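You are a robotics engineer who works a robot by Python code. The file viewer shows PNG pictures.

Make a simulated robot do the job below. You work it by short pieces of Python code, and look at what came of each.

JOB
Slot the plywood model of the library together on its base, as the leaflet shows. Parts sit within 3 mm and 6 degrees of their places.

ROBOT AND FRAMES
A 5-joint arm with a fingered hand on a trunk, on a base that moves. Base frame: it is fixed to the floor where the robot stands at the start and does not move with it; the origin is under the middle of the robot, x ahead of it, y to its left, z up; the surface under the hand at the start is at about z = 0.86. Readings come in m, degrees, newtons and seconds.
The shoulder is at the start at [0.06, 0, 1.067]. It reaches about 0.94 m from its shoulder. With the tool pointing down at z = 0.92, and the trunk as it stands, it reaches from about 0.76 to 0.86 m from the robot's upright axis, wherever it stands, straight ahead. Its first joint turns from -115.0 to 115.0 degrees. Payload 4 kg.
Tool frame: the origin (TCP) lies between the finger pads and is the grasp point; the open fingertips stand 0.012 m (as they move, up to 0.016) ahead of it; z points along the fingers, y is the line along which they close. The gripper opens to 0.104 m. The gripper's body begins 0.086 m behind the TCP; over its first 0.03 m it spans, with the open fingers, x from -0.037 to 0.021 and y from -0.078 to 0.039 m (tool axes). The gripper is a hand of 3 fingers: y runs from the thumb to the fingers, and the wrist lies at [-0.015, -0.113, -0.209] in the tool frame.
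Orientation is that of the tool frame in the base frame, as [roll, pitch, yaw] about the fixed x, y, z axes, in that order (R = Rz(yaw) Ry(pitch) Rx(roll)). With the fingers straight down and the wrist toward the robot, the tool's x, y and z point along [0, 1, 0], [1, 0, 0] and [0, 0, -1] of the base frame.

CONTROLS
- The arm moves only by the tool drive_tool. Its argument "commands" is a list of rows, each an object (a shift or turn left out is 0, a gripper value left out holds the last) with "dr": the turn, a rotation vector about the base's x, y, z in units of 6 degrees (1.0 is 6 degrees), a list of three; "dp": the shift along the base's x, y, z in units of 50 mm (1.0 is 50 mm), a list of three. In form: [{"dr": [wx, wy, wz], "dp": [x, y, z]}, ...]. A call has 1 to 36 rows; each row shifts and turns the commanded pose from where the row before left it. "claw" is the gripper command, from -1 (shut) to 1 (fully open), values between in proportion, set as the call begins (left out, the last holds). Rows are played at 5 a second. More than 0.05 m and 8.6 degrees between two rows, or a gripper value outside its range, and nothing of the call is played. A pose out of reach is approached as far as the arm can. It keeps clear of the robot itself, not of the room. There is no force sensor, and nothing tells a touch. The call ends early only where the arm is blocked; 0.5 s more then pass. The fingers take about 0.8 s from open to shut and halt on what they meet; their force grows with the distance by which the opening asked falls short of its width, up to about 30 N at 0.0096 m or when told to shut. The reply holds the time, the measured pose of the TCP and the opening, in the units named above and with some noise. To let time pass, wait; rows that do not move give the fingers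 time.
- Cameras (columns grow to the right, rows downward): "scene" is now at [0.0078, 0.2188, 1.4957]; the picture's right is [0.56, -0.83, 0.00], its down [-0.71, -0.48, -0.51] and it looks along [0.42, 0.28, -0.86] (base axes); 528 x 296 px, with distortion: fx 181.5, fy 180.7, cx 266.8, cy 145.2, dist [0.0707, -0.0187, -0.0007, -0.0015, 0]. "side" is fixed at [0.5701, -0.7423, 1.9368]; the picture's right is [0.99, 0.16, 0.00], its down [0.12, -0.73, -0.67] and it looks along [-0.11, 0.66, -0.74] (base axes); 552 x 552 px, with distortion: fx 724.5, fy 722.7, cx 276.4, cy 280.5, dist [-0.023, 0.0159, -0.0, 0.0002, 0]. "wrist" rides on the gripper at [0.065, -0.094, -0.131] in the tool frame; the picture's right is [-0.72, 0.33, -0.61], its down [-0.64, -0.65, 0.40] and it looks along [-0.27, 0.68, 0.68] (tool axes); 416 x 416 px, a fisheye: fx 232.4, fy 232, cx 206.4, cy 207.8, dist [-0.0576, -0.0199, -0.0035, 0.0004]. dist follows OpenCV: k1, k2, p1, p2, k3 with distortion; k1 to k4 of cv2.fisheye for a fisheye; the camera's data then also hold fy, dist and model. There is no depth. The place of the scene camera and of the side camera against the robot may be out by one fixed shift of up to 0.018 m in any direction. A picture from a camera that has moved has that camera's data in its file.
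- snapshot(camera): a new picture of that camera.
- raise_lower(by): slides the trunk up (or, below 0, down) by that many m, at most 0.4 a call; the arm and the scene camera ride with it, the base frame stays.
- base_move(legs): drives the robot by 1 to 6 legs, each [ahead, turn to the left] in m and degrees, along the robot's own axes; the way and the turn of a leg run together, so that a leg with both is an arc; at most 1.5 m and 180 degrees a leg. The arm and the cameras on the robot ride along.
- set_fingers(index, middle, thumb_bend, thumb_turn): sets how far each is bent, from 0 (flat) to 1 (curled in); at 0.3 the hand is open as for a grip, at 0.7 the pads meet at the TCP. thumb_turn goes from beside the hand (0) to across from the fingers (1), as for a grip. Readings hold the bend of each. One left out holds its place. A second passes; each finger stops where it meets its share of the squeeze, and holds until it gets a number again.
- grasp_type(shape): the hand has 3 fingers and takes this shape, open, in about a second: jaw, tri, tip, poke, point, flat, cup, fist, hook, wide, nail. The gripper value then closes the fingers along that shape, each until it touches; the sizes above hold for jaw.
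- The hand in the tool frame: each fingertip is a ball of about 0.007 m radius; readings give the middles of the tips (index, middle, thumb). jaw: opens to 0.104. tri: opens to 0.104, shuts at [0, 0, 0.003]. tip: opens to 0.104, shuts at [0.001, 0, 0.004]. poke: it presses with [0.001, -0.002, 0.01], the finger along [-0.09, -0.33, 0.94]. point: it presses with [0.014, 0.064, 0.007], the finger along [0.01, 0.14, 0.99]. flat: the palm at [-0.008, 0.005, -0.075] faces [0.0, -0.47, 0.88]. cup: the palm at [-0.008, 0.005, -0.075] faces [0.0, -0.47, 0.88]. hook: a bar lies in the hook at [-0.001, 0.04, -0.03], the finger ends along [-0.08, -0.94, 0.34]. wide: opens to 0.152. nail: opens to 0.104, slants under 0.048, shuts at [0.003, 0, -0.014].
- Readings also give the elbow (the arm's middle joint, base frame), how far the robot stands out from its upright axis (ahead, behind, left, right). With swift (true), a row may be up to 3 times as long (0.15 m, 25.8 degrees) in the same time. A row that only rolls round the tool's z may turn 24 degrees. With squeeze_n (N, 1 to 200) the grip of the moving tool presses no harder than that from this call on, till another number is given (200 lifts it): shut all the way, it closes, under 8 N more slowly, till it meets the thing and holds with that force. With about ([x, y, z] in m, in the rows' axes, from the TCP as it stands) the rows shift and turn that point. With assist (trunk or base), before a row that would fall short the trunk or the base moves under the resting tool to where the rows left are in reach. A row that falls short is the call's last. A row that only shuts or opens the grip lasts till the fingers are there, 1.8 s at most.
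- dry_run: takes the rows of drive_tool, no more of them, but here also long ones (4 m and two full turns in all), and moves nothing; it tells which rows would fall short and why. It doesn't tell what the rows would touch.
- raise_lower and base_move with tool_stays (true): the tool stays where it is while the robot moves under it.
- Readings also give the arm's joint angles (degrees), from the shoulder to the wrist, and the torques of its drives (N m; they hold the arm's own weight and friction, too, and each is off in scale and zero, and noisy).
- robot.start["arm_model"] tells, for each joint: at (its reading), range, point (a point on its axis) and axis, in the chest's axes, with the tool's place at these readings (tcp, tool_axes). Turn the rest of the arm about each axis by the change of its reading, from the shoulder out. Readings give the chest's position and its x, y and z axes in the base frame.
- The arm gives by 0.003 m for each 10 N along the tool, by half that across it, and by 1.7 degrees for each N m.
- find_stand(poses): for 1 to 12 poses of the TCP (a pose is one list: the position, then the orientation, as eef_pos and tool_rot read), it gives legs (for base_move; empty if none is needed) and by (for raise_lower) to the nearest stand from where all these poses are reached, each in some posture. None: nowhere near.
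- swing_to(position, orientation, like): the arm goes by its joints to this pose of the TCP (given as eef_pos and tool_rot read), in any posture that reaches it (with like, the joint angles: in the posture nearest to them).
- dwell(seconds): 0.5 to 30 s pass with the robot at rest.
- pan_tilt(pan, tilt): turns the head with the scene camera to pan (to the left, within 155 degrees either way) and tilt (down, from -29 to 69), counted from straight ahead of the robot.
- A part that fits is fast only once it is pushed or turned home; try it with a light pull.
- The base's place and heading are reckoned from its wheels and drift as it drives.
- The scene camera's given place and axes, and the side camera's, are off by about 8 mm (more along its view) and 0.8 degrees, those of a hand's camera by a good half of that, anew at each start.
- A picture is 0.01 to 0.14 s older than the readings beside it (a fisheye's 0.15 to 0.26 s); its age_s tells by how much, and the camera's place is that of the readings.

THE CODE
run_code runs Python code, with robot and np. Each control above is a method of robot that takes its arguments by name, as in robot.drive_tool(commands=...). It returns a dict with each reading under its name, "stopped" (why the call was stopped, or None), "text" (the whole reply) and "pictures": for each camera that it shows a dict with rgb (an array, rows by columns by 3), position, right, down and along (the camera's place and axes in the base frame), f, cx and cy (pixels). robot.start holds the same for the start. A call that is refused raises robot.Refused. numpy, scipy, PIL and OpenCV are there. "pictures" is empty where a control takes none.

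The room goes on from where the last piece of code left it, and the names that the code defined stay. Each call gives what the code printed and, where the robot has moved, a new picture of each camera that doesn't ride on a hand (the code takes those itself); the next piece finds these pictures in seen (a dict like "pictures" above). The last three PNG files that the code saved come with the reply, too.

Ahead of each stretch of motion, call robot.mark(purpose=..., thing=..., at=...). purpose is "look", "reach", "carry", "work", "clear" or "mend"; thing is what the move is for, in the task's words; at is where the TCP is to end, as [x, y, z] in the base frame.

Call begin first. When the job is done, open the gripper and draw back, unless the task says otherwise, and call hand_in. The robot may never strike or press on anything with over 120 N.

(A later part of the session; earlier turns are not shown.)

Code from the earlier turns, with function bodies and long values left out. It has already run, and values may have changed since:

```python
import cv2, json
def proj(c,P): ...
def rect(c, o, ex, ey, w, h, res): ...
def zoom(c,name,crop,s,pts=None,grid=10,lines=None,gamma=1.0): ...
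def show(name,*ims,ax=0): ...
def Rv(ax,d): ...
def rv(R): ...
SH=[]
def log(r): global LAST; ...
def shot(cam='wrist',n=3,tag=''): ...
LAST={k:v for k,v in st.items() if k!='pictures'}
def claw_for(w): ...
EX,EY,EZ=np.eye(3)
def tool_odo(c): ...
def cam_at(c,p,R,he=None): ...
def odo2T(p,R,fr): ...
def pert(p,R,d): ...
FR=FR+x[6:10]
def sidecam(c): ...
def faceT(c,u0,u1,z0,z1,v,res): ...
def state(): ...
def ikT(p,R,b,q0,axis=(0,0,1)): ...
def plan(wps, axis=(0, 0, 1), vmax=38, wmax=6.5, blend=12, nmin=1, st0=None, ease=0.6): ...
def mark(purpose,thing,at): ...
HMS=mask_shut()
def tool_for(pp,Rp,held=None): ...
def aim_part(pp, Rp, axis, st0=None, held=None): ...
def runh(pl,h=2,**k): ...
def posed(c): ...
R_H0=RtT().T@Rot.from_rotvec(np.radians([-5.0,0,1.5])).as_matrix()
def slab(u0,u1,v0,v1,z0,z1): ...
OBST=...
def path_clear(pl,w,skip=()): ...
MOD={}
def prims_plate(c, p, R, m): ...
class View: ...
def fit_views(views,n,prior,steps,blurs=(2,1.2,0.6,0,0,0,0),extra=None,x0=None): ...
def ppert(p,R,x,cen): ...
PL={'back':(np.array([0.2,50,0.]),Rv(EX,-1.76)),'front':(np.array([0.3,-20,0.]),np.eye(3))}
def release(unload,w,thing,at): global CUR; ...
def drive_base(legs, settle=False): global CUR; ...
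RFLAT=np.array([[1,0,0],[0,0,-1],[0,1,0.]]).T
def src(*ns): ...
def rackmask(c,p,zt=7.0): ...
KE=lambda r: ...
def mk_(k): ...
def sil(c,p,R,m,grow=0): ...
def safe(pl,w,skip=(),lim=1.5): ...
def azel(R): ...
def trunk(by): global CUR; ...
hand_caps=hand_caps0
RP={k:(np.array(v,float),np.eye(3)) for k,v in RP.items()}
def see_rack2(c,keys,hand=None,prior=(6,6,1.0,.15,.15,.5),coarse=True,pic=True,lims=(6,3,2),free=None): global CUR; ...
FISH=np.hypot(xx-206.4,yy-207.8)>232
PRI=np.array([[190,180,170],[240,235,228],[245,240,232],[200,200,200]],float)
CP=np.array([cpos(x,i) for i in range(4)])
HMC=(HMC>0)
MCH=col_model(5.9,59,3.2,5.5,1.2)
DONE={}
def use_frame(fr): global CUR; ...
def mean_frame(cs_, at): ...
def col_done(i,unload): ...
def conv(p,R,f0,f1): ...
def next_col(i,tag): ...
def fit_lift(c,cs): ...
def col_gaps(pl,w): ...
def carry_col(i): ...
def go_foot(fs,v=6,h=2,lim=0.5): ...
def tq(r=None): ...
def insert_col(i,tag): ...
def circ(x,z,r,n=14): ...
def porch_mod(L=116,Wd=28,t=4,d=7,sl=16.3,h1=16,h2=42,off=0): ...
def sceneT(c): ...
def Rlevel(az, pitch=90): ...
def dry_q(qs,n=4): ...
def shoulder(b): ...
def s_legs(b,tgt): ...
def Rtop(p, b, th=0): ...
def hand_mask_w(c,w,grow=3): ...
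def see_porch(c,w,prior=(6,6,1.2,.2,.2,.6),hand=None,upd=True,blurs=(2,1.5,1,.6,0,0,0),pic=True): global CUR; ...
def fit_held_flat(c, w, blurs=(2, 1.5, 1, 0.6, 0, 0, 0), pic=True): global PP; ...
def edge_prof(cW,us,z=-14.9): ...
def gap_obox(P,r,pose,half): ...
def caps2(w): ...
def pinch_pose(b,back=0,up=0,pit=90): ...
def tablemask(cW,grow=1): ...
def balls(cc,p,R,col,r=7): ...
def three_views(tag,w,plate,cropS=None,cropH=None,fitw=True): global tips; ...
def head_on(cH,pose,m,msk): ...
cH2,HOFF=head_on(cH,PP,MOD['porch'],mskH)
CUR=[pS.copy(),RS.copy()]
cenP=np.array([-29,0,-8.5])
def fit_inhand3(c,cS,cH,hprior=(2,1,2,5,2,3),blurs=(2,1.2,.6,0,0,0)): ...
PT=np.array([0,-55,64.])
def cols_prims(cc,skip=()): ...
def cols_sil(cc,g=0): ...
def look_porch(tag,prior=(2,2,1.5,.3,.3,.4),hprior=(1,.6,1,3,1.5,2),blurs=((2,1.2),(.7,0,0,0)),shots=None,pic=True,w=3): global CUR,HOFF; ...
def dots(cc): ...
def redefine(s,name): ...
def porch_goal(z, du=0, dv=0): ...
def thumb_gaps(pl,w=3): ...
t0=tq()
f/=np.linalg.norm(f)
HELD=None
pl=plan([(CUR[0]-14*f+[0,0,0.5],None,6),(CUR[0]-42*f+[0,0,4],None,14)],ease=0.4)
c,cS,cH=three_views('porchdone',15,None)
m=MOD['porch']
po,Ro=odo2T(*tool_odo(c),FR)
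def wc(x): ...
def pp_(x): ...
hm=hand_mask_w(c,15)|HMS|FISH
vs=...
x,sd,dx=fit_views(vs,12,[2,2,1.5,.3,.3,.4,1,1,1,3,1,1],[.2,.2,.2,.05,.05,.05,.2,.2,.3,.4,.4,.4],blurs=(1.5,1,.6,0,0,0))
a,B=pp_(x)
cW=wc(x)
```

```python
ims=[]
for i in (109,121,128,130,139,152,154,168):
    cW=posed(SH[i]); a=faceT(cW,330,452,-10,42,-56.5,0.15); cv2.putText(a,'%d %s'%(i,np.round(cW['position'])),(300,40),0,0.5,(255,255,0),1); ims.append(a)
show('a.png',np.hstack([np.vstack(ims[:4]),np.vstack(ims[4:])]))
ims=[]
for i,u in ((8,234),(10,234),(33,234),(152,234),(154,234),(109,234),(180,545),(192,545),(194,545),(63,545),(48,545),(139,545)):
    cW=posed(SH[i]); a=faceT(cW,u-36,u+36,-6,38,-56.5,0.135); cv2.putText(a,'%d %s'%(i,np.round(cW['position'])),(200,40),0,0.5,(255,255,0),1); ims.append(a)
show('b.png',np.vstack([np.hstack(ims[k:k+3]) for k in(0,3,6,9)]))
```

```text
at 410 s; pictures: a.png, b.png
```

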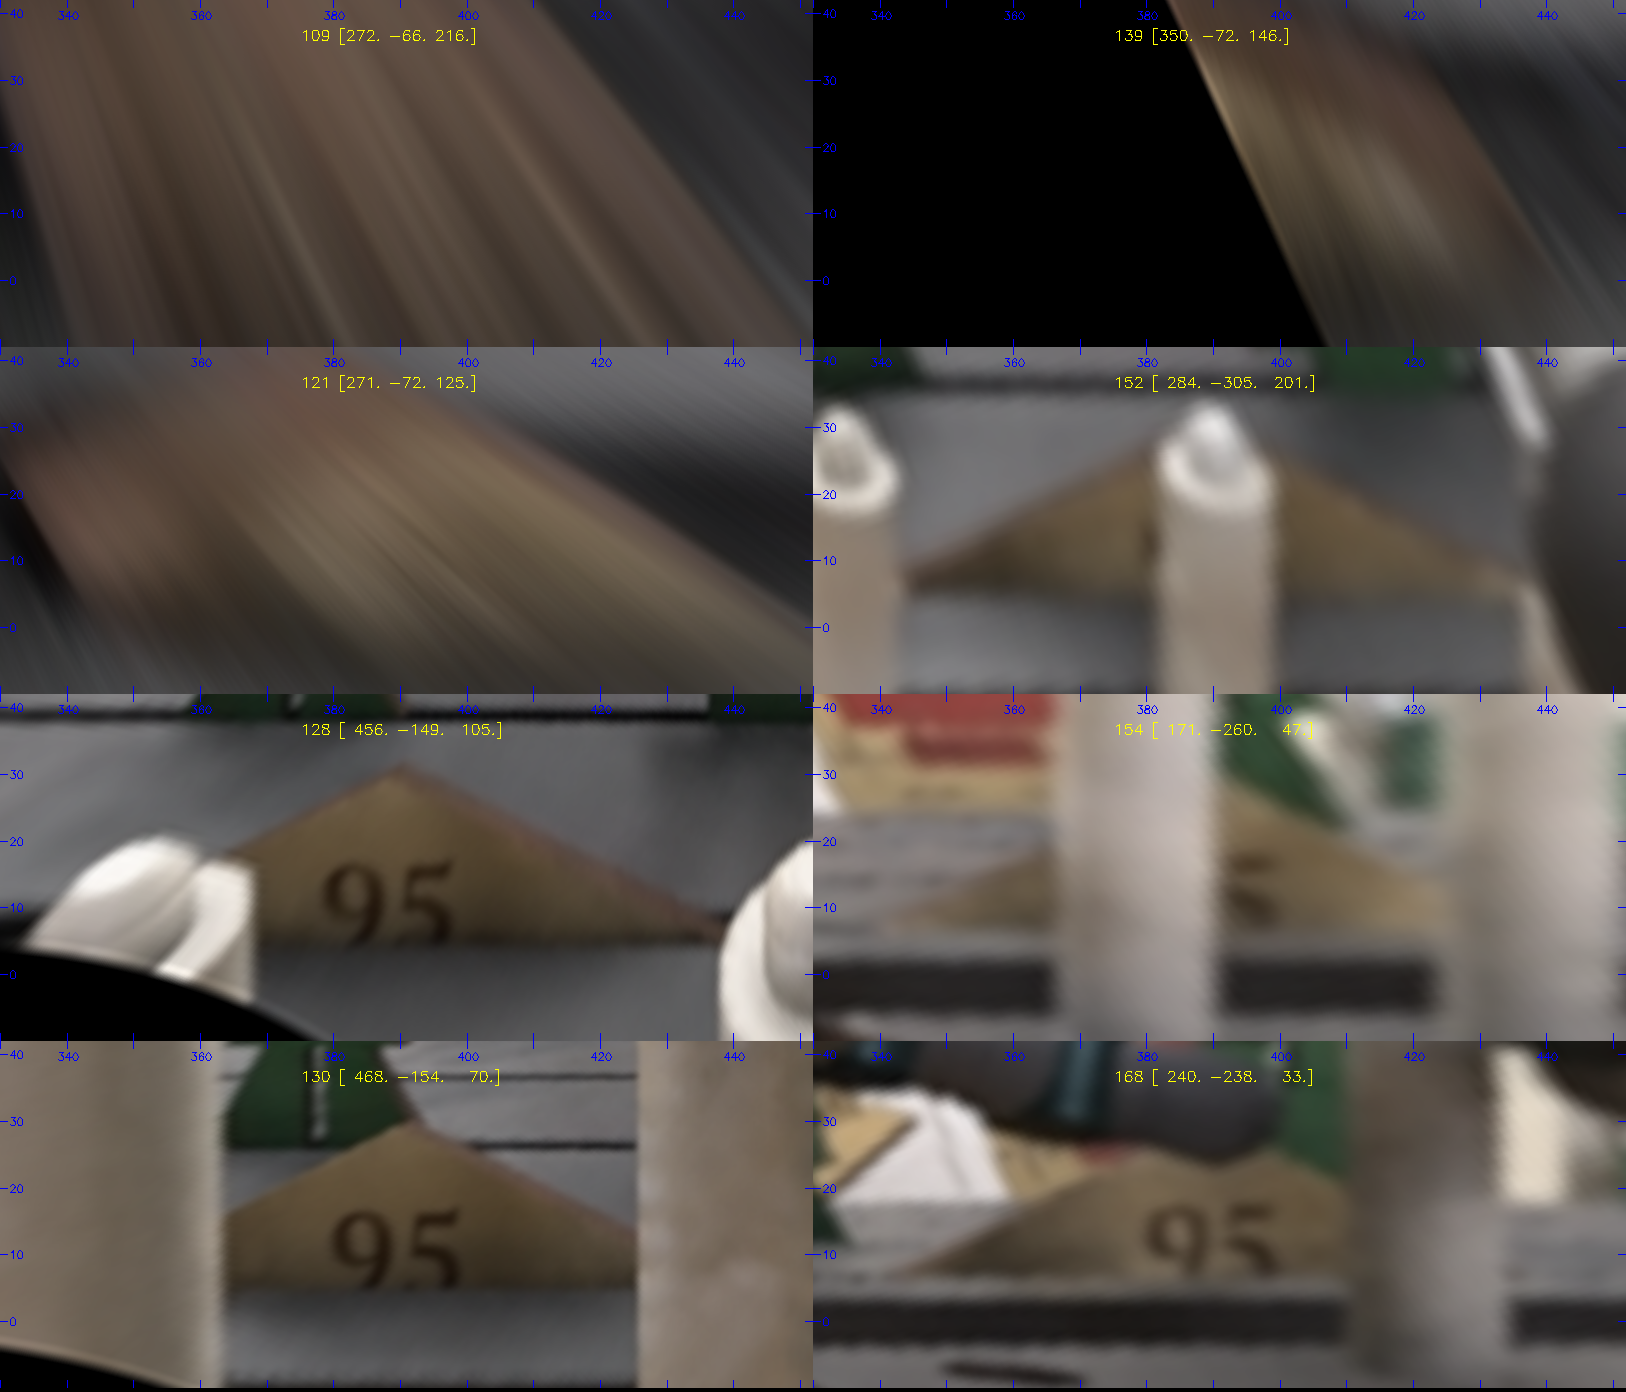

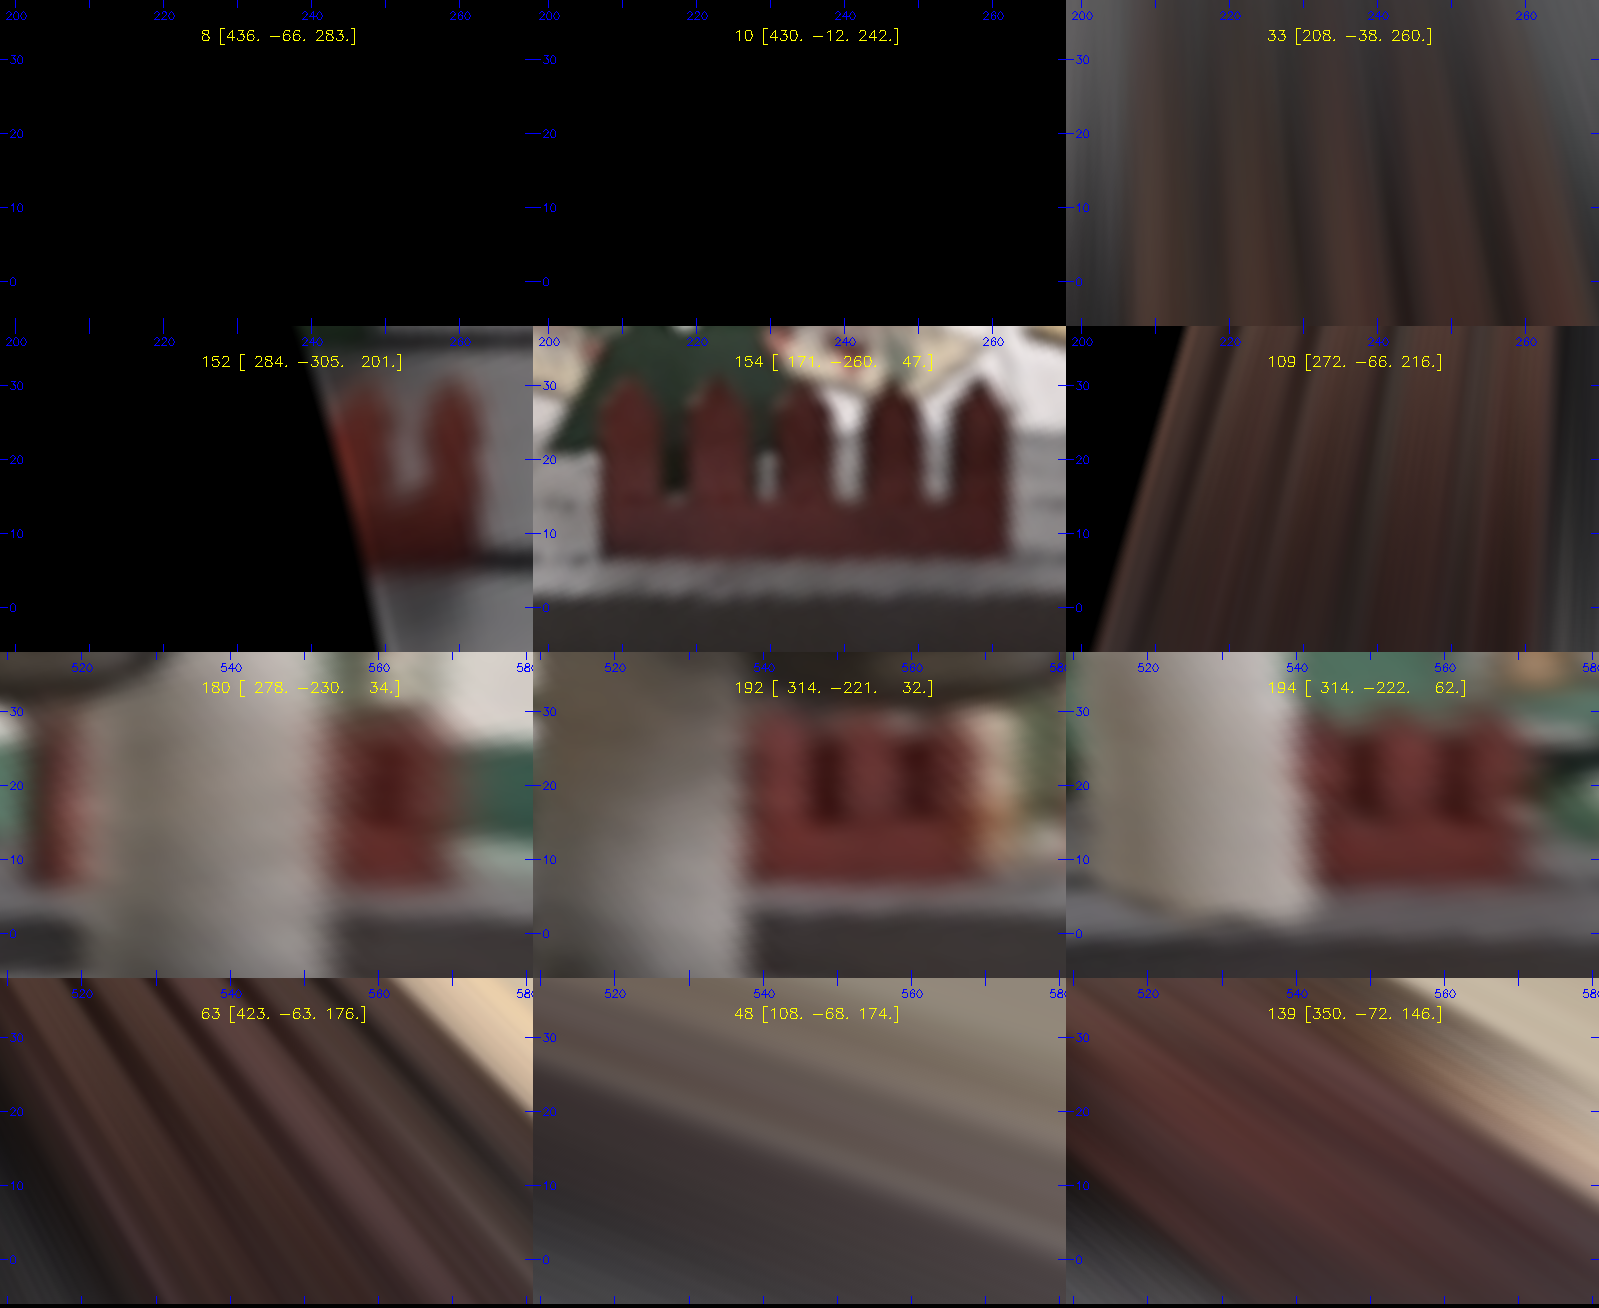

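```python
mark('reach','pediment',[390,-55,25]); r=log(robot.set_fingers(index=0.55,middle=0.55,thumb_bend=0.82)); print(r['bend'],r['fingertips'],r['opening'],r['shape'],r['stopped'])
c,cS,cH=three_views('thumb82',30,None); cH['position']=cH['position']+HOFF; cW=posed(c)
show('a.png',zoom(cW,None,(160,190,310,310),5,grid=0,gamma=.8,lines=balls(cW,*CUR,(0,255,255))),zoom(cS,None,(110,205,185,285),8,grid=0,lines=balls(cS,*CUR,(0,255,255))),ax=1)
```

```text
[0.55, 0.55, 0.8, 1.0] [[0.0067, 0.0268, 0.0041], [-0.0108, 0.0262, 0.0043], [0.0049, 0.0127, -0.0071]] 0.0024 fingers None
at 411 s; pictures: scene, side, a.png
```

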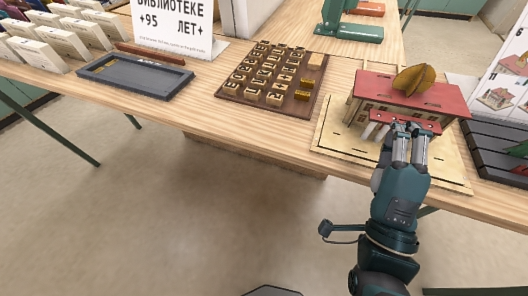

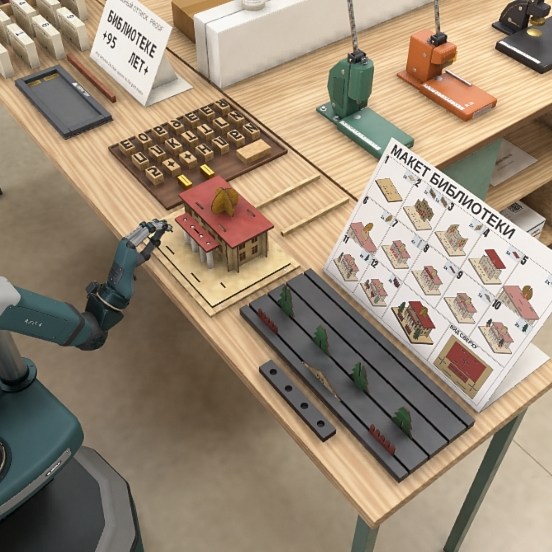

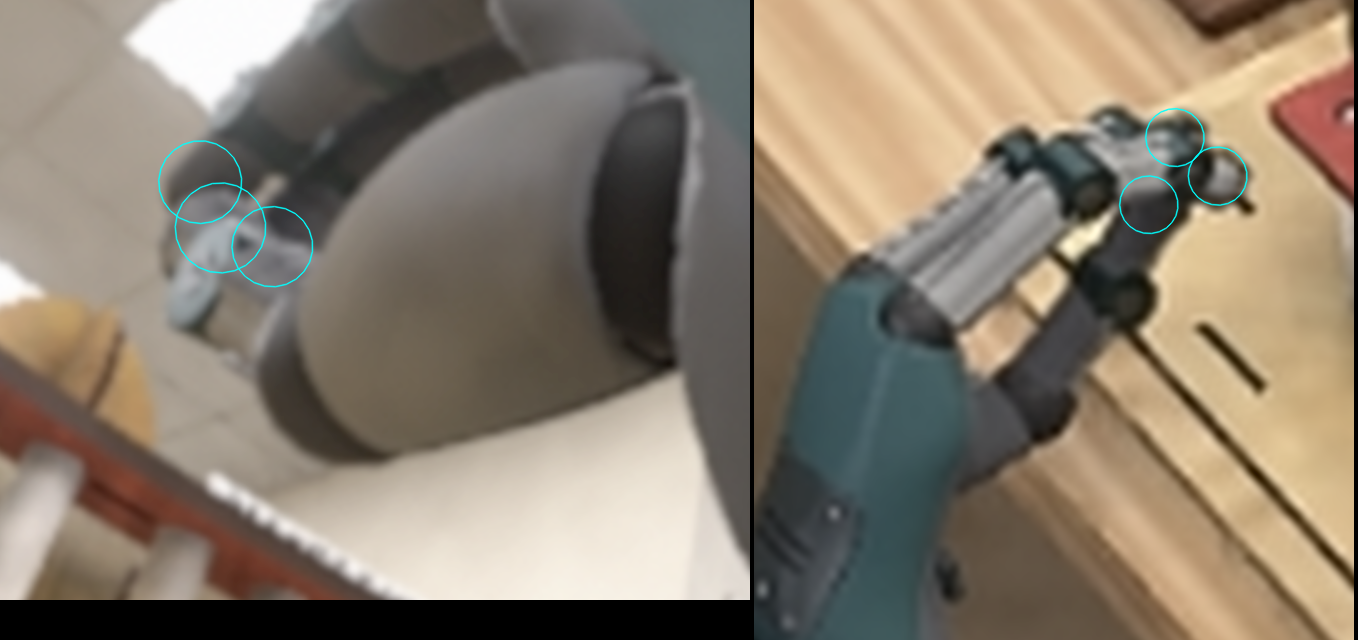

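```python
def caps_lines(cc,p,R,C,col=(0,255,255)):
    L=[]; A=np.linspace(0,6.283,24)
    for a,b,r in C:
        pts=[]
        for t in(a,b):
            P=p+R@np.array(t,float); d=P-cc['position']; e1=np.cross(d,EZ); e1/=np.linalg.norm(e1); e2=np.cross(d,e1); e2/=np.linalg.norm(e2); pts.append(proj(cc,P+r*(np.outer(np.cos(A),e1)+np.outer(np.sin(A),e2))))
        h=cv2.convexHull(np.vstack(pts).astype(np.float32)).reshape(-1,2); L.append((np.vstack([h,h[:1]]),col))
    return L
def byc(tag,cam): return [c for c in SH if c['tag']==tag and c['cam']==cam][-1]
ims=[]
for tag,w in (('prepinch',30),('liftporch',1),('hoverporch',1),('hoverdomeA',-1)):
    cw=byc(tag,'wrist'); cS=sidecam(byc(tag,'side')); p,R=cw['pose']; uv=proj(cS,(p-25*R[:,2])[None])[0]; crop=tuple(np.r_[uv-[24,28],uv+[24,28]].astype(int)); C=hand_caps(w)[:9]
    ims.append(np.vstack([zoom(cS,None,crop,8.7,grid=0,gamma=.8),zoom(cS,None,crop,8.7,grid=0,gamma=.8,lines=caps_lines(cS,p,R,C))]))
show('a.png',*ims,ax=1)
```

```text
at 411 s; pictures: a.png
```

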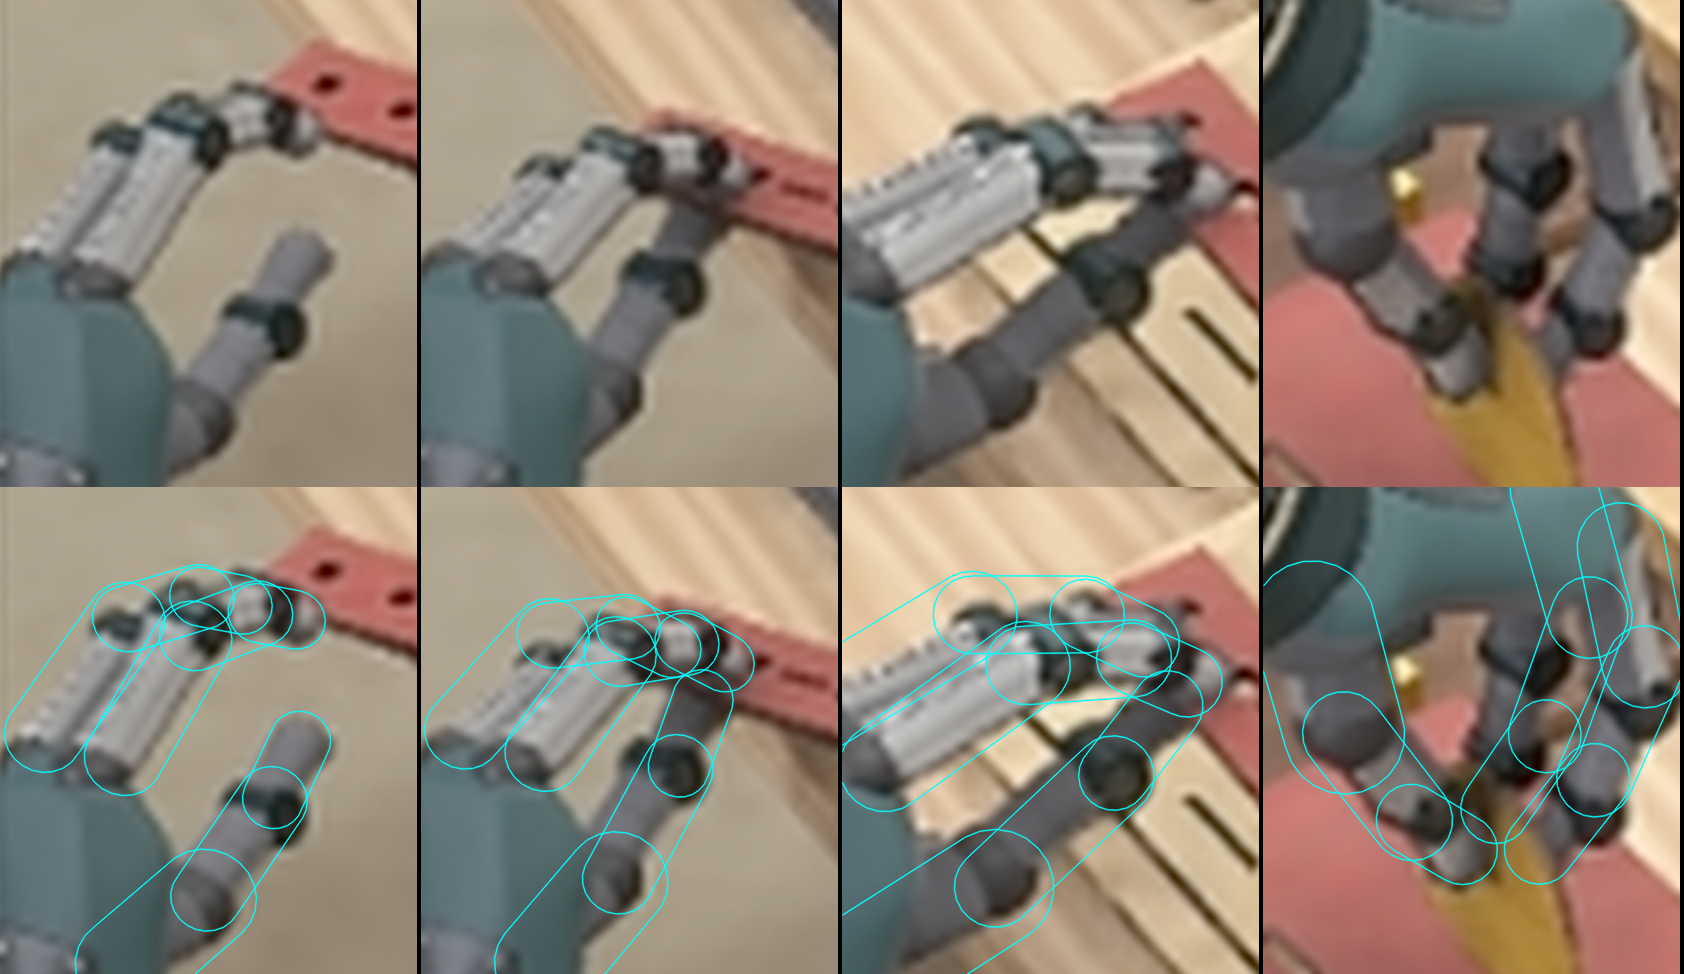

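```python
def profile(tag,x,cam='side',res=0.17):
    cw=byc(tag,'wrist'); p,R=cw['pose']; cc=sidecam(byc(tag,'side'))
    a=rect(cc,p+R@[x,55,-75],R[:,2],-R[:,1],95,105,res); a=np.ascontiguousarray((255*(a/255.)**.7).astype(np.uint8))
    for z_ in range(-70,21,10):
        for y_ in range(-40,51,10): cv2.circle(a,(int((z_+75)/res),int((55-y_)/res)),1 if (z_ or y_) else 3,(0,255,255),-1)
        cv2.putText(a,str(z_),(int((z_+75)/res)-8,12),0,.4,(0,0,255),1)
    for y_ in range(-40,51,10): cv2.putText(a,str(y_),(2,int((55-y_)/res)+4),0,.4,(0,0,255),1)
    return a
byc('porchdone','wrist')['pose']=byc('thumb82','wrist')['pose']=tuple(CUR)
show('a.png',np.vstack([np.hstack([profile(t,-18.5) for t in('hoverporch','porchdone','thumb82')]),np.hstack([profile(t,x_) for t,x_ in(('hoverporch',-8),('porchdone',-8),('thumb82',-4))])]))
```

```text
at 411 s; pictures: a.png
```

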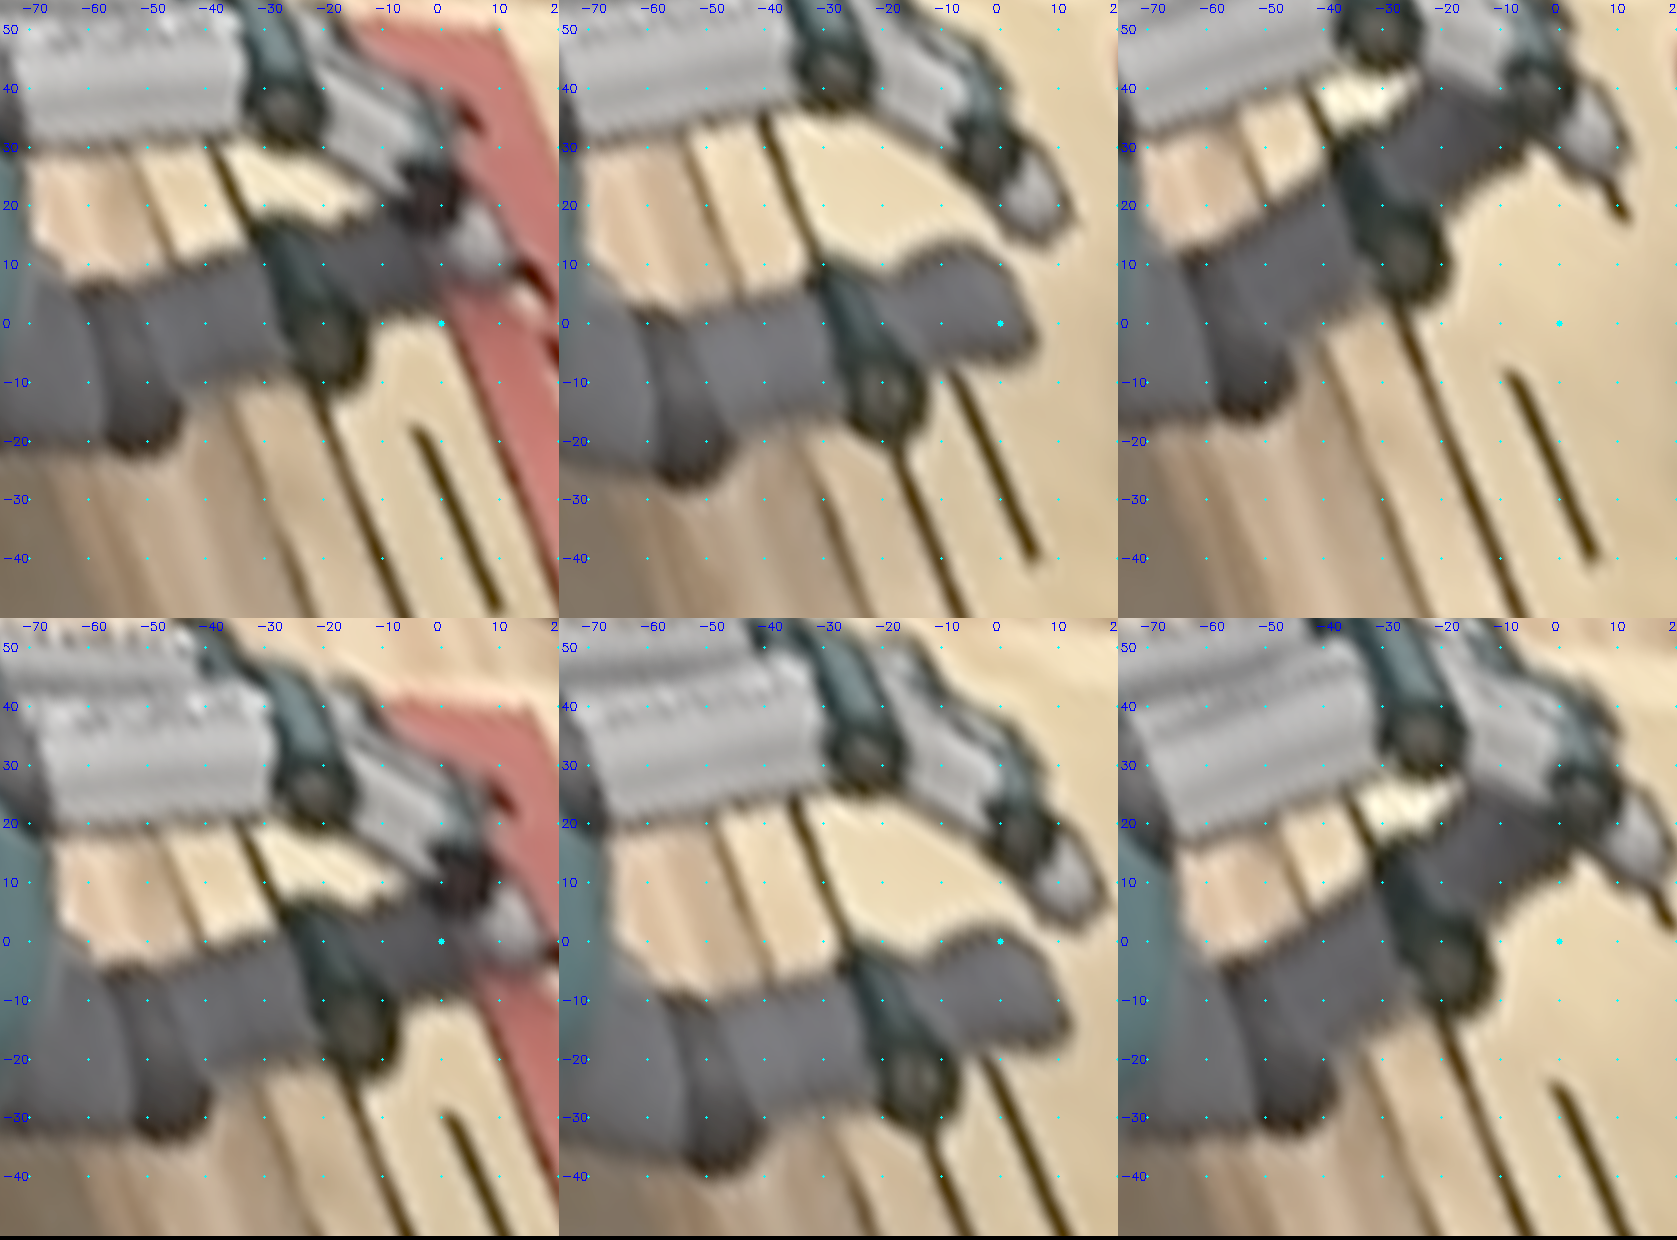

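```python
hand_caps_old=hand_caps
redefine('''def hand_caps(w):
    # capsules (a,b,r) in the tool frame for the jaw shape at opening w (mm), from the side profile
    d=w/2-0.3; C=[]
    th=[(0,-9-d,7.5),(0,-16-0.9*d,-14),(0,-29-0.48*d,-47),(0,-36,-80)]
    for a,b,r in zip(th[:-1],th[1:],(7.8,9.5,13)): C.append((a,b,r))
    for x0,x1 in((6,10),(-11,-15)):
        f=[(x0,7.5+d,8),(x0+.2*(x1-x0),24.5+0.94*d,-3),(x0+.5*(x1-x0),41.5+0.6*d,-29.5),(x1,33,-72)]
        for a,b,r in zip(f[:-1],f[1:],(7.5,8.5,9.5)): C.append((a,b,r))
    C+=[((-8,22,-92),(-10,-50,-125),26),((-15,-55,-130),(-15,-113,-209),42),((65,-94,-135),(65,-100,-145),20),((65,-94,-135),(10,-75,-150),7)]
    return C
''','hand_caps')
def pedi_mod(hw=55,e=5,h=32.5): return dict(t=3,poly=[(7,-5.8),(8,-4.8),(8,0),(hw,0),(hw,e),(0,h),(-hw,e),(-hw,0),(-8,0),(-8,-4.8),(-7,-5.8)],primf=prims_plate)
def fence_mod(h=31,sh=26,so=15,pw=8):
    P=[(14,-8),(15,-7),(15,0),(24+pw/2,0)]
    for i,x in enumerate((24,12,0,-12,-24)):
        P+=([(x+pw/2,so)] if i else [])+[(x+pw/2,sh),(x,h),(x-pw/2,sh)]+([(x-pw/2,so)] if i<4 else [])
    return dict(t=3,poly=P+[(-24-pw/2,0),(-15,0),(-15,-7),(-14,-8)],primf=prims_plate)
MOD['pedi']=pedi_mod(); MOD['fence']=fence_mod(); RP['pedi']=(np.array([390.5,-55,-2.8]),np.eye(3)); RP['fence1']=(np.array([235.,-55,-0.5]),np.eye(3)); RP['fence2']=(np.array([541.,-55,-0.5]),np.eye(3))
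OBST['pedi']=slab(338,444,-57,-53,0,30); OBST['fence1']=slab(206,264,-57,-53,0,31); OBST['fence2']=slab(512,572,-57,-53,0,31)
GP_=dict(R=R_H0.copy(),p=np.array([0,-0.9,0])-R_H0@[-2.5,0,29.3]); print(R_H0,GP_)
pg,Rg=tool_for(*RP['pedi'],held=GP_); print(pg,azel(Rg))
q,b=state(); S3=np.array([pg[0]+15.1-60,-517,0,130.]); print(np.round(ikT(pg,Rg,S3,np.array([-90,10,120,10,0.]))[0],1),s_legs(b,S3))
mark('reach','pediment',pg); trunk((130-b[3])/1000); q,b=state(); drive_base(s_legs(b,S3)); q,b=state(); print(np.round(b,1))
ph,Rh,_=aim_part(RP['pedi'][0]+[0,0,62],np.eye(3),EZ,held=GP_,st0=(np.array([-90,10,120,10,0.]),b))
pl=plan([((CUR[0]+ph)/2+[0,5,0],Rlevel(azel(Rh)[0],42),40),(ph,Rh,30)],blend=40,ease=0.5); print(np.round(np.min(pl['qs'],0)),np.round(np.max(pl['qs'],0)),path_clear(pl,22),robot.dry_run(commands=pl['rows'])['text'][:60])
```

```text
[[-0.99965754  0.02614373  0.00114153]
 [ 0.02614373  0.99585246  0.08714578]
 [ 0.00114153  0.08714578 -0.99619492]] {'R': array([[-0.99965754,  0.02614373,  0.00114153],
       [ 0.02614373,  0.99585246,  0.08714578],
       [ 0.00114153,  0.08714578, -0.99619492]]), 'p': array([-2.53259055, -3.38801208, 29.19136484])}
[388.02352936 -54.10373279  26.5784312 ] (np.float64(88.57455066574845), np.float64(48.00614170519996))
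[-9.000e+01  5.100e+00  1.331e+02 -2.000e-01  1.000e-01] [[np.float64(0.19672612265764391), np.float64(16.6775227366089)], [np.float64(0.19672612265764391), np.float64(-27.01398003186011)]]
trunk 241.9
by legs [441.8 -16.1 310.7] by wheels [443.3 -13.9 314.8] heading diff -0.35
[ 3.419e+02 -5.159e+02 -3.000e-01  1.273e+02]
[-90. -13. 129. -88.  -1.] [-84.   2. 145.  12.   0.] [(27.8, 'treeA2', 7), (31.3, 'treeA2', 6)] every row is in reach
fingertips at the last pose, as now be
at 417 s; pictures: scene, side
```

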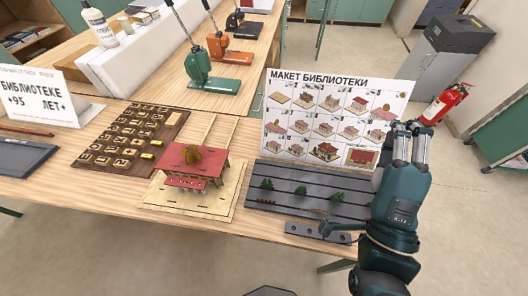

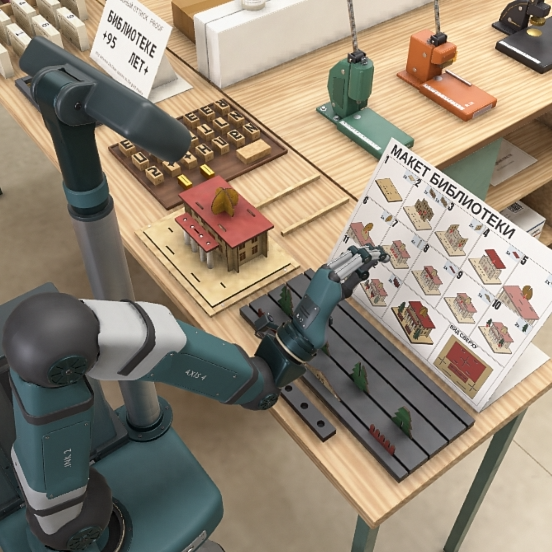

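```python
runh(pl,2,claw=claw_for(0.018),squeeze_n=200); print(LAST['shape'],LAST['fingertips'])
c=shot('wrist',6,'overpedi'); c['pose']=tuple(CUR); cW=posed(c)
L=[np.vstack([u,u[:1]]) for k in RP for l,u in prims_plate(cW,*RP[k],mk_(k)) if l==1]
show('b.png',zoom(cW,None,(40,100,340,400),3.6,grid=20,gamma=.7,lines=L))
```

```text
aim [388.  -54.2  88.6] left 0.00 rows 19
t 421.3 eef [388.9 -54.8  89.9] [175.2, -0.3, 132.1] open 0.018 q [-90.1, -2.3, 128.7, 11.8, 0.3] tq [0.28, -11.12, -8.1, -0.61, 0.06] base [0.1812, -0.3206, -47.9] chestz 1.001
jaw [[0.0058, 0.0163, 0.0034], [-0.0107, 0.0165, 0.0043], [0.0001, -0.0178, 0.0023]]
at 421 s; pictures: scene, side, b.png
```

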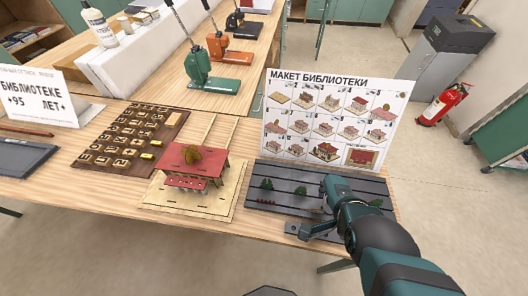

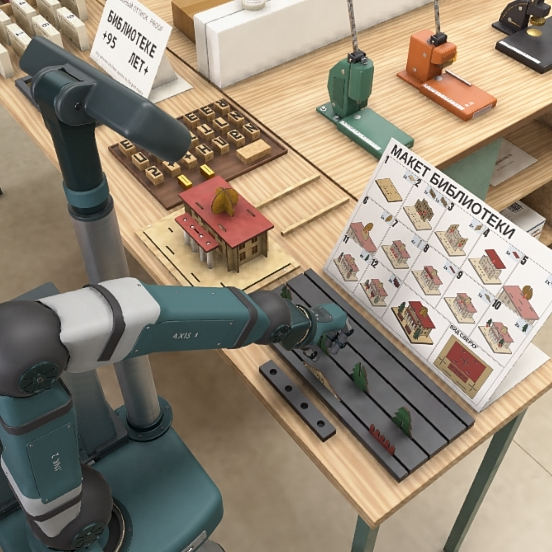

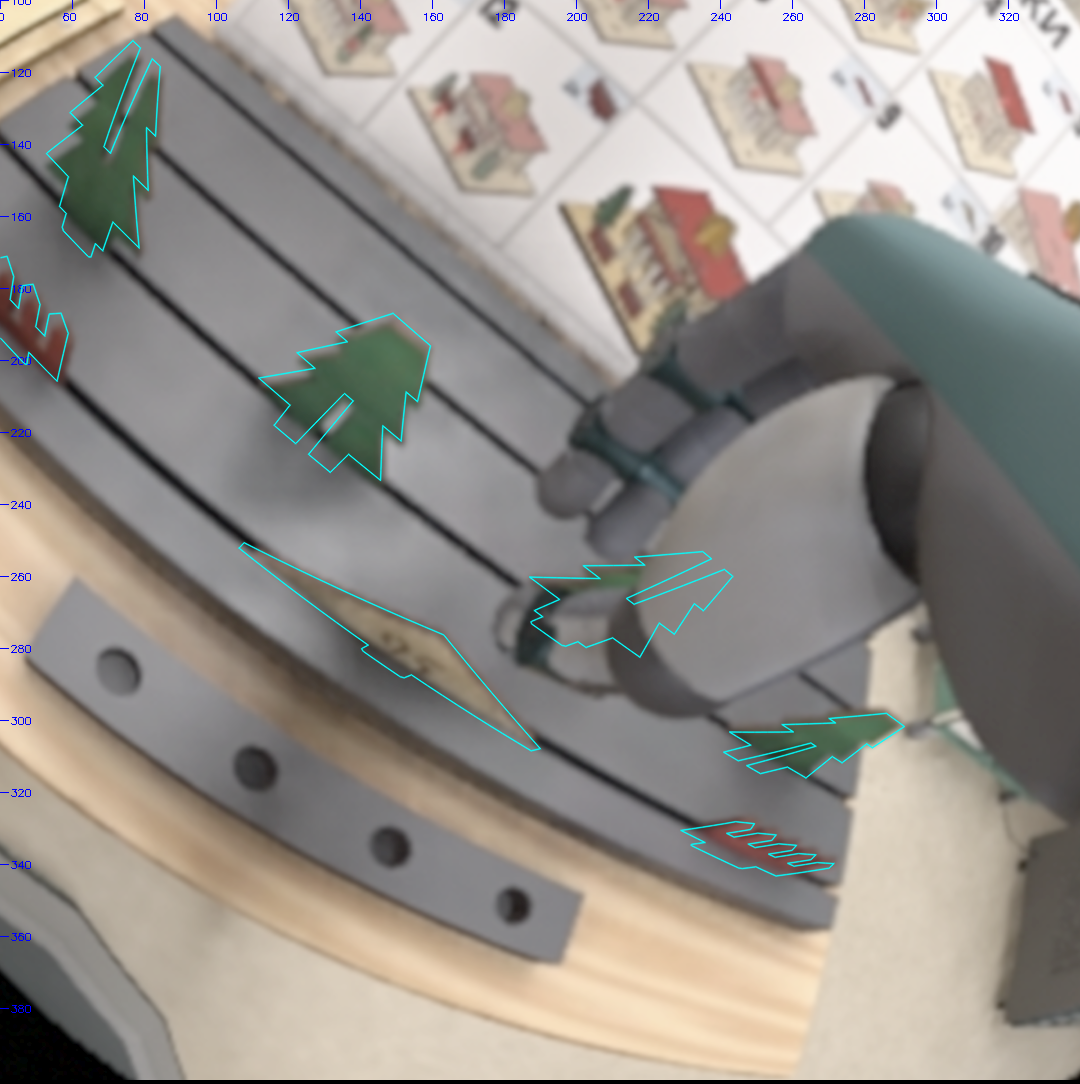

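```python
HM18=hand_mask_w(c,18,2)|HMS
cW=see_rack2(c,['treeA1','treeB1','treeB2'],hand=HM18,pic=False)
def white(cc): 
    a=cc['rgb'].astype(float); w=(a.min(2)>0.78*a.max(2))&(a.mean(2)>135); return cv2.dilate(w.astype(np.uint8),KE(2))>0
def colmask(cc,present):
    a=np.zeros(cc['rgb'].shape[:2],bool)
    for j in present: a|=sil(cc,CP[j],np.eye(3),MCH,3)
    return a
def fit_rackpart(key,shots,mod,n_extra=0,prior=None):
    vs=[]; p0,R0=RP[key]
    def pr(cc,x): return prims_plate(cc,p0+[x[0],x[1],x[2]],Rv(EX,x[3]+1e-9)@Rv(EY,x[4]+1e-9)@R0,mod(x[5:]))
    for s,pres in shots:
        cc=posed(s); cc['up']=EZ; msk=HMC|HM18|FISH|rackmask(cc,p0,6.5)|colmask(cc,pres); vs.append(View(cc,pr,msk,1))
    x,sd,dx=fit_views(vs,5+n_extra,prior,[.2,.2,.2,.4,.4]+[.3]*n_extra,blurs=(2,1.5,1,.6,0,0,0)); print(key,np.round(x,2),'sd',np.round(sd,2),[round(float(v.rms),2) for v in vs])
    ims=[]
    for v,(s,_) in zip(vs,shots):
        cc=posed(s); cc['up']=EZ; q_=pr(cc,x); uv=np.vstack([u for l,u in q_]); uv=uv[uv[:,0]>-900]; crop=tuple(np.r_[np.floor(uv.min(0))-5,np.ceil(uv.max(0))+5].astype(int)); ims.append(zoom(cc,None,crop,400/max(crop[2]-crop[0],crop[3]-crop[1]),grid=0,gamma=.7,lines=[np.vstack([u,u[:1]]) for l,u in q_ if l==1]))
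    return x,ims
x,i1=fit_rackpart('pedi',[(c,[]),(SH[128],range(4)),(SH[130],range(4)),(SH[152],range(4))],lambda e:pedi_mod(55,5+e[0],32.5),1,[3,.7,2,3,2,3]); xp=x
xf,i2=fit_rackpart('fence1',[(c,[]),(SH[154],range(4))],lambda e:fence_mod(31+e[0],26+e[1],15+e[2],8+e[3]),4,[3,.7,.2,3,1,2,2,2,1])
xg,i3=fit_rackpart('fence2',[(c,[]),(SH[194],[3])],lambda e:fence_mod(31+xf[5],26+xf[6],15+xf[7],8+xf[8]),0,[4,.7,.2,3,1])
show('a.png',*i1,ax=1); show('b.png',*i2,*i3,ax=1)
```

```text
seen [385.6 -54.3  92.5] turn [ 4.68  0.17 -0.87] corr [-3.76  0.49  3.   -0.14 -0.06 -0.58] sd [0.8 0.2 0.4] [('g0', 46), ('g1', 45), ('g2', 37), ('g3', 52), ('B', 3), ('L0', 7), ('R0', 5), ('L1', 6), ('R1', 3), ('L2', 5)] []
tool [386.27 -54.27  92.19] corr [-3.11  0.55  2.71] [-0.08  0.07 -0.47] sd [0.13 0.12 0.16] [0.57, 0.6, 0.8]
pedi [-1.36 -0.44 -0.61 -0.93 -0.49  0.64] sd [0.12 0.2  0.1  0.46 0.19 0.29] [0.85, 0.68, 0.49, 0.41]
fence1 [-0.09  0.25 -0.07  0.98  0.05  0.49  0.74 -0.07 -0.82] sd [0.11 0.21 0.16 0.5  0.27 0.27 0.26 0.22 0.08] [0.5, 0.6]
fence2 [ 2.38 -0.25 -0.03 -0.05 -0.27] sd [0.37 0.28 0.16 0.69 0.52] [0.7, 0.6]
at 421 s; pictures: a.png, b.png
```

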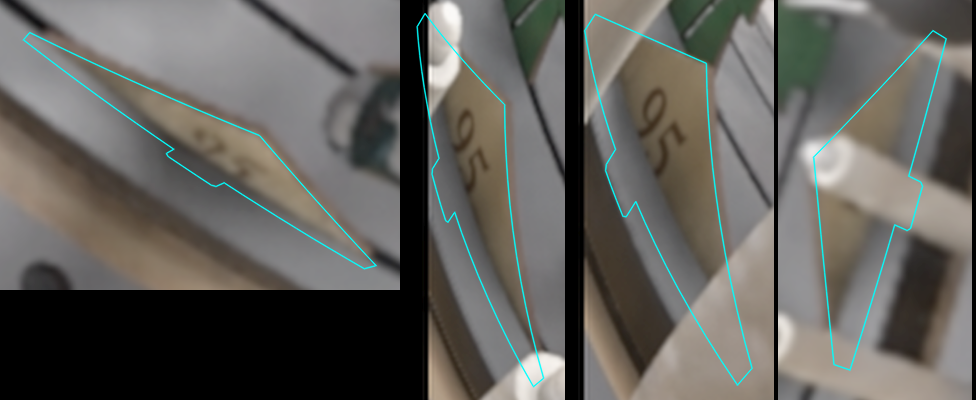

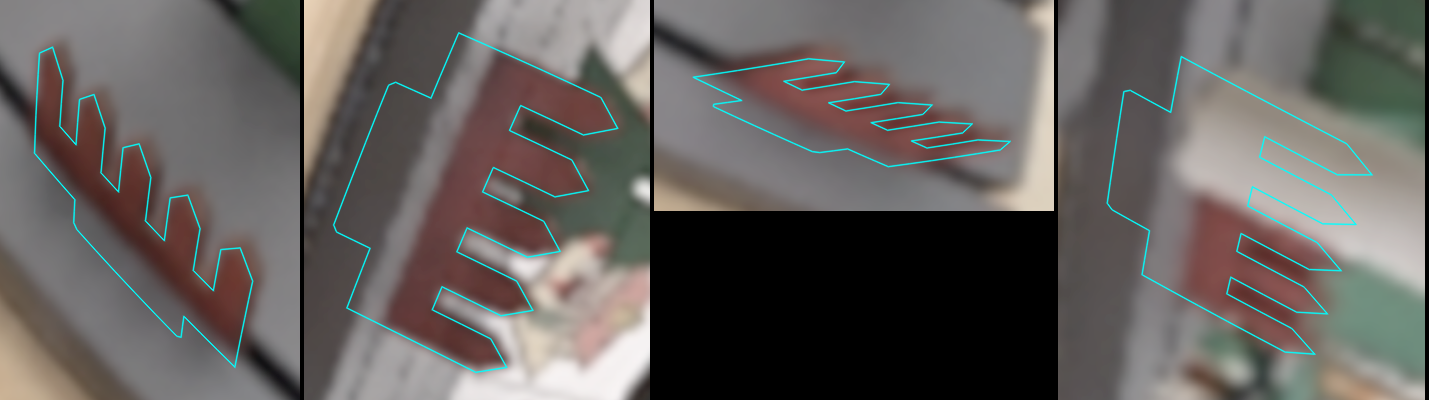

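```python
MOD['pedi']=pedi_mod(55,5.1,32.0); MOD['fence']=fence_mod(31.5,26.7,15,7.3)
RP['pedi']=(np.array([389.15,-55.4,-2.9]),Rv(EX,-0.5)); RP['fence1']=(np.array([234.9,-54.8,-0.6]),np.eye(3)); RP['fence2']=(np.array([543.4,-55.2,-0.6]),np.eye(3))
GP_=dict(R=R_H0.copy(),p=np.array([0,-0.7,0])-R_H0@[-2.2,0,29.2])
pg,Rg,left=aim_part(*RP['pedi'],EZ,held=GP_); pl=safe(plan([(pg+[0,0,25],Rg,22),(pg,Rg,9)],ease=0.4),18,skip=('pedi',)); print('left',left); mark('reach','pediment',pg); runh(pl,2)
c=shot('wrist',6,'pregrippedi'); cW=see_rack2(c,['treeB1','pedi','treeB2'],hand=HM18,prior=(2,2,1.5,.15,.15,.4),coarse=False,lims=(3,2))
pp,RR=RP['pedi']; print('tips on the part',np.round((CUR[0]+(np.array(LAST['fingertips'])*1000+[0,0,4])@CUR[1].T-pp)@RR,1).tolist(),'aim was',np.round(pg,2))
```

```text
clear [(4.3, 'rack', 0), (9.7, 'rack', 0)] left 0.00 rows 6
left 1.009857246325278
aim [387.  -54.5  26.4] left 0.00 rows 8
t 423.0 eef [386.  -54.9  24.2] [175.1, -0.2, 132.1] open 0.018 q [-90.1, 5.0, 133.4, -0.4, 0.3] tq [-0.37, -12.45, -7.13, -0.6, 0.09] base [0.1812, -0.3206, -47.9] chestz 1.001
seen [385.9 -54.2  27.1] turn [ 4.7   0.13 -0.77] corr [-0.86  0.93  3.05 -0.26 -0.    0.02] sd [0.6 0.2 0.4] [('g0', 47), ('g1', 46), ('g2', 35), ('g3', 42), ('F', 115), ('L0', 8), ('R0', 4), ('L1', 7)] []
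tool [386.42 -53.9   26.61] corr [-0.38  1.2   2.58] [-0.15  0.07  0.07] sd [0.07 0.12 0.17] [0.65, 1.18, 0.58]
tips on the part [[-8.4, 18.2, 23.7], [8.1, 18.3, 22.7], [-3.1, -15.9, 21.6]] aim was [386.95 -54.49  26.35]
at 423 s; pictures: scene, side, a.png
```

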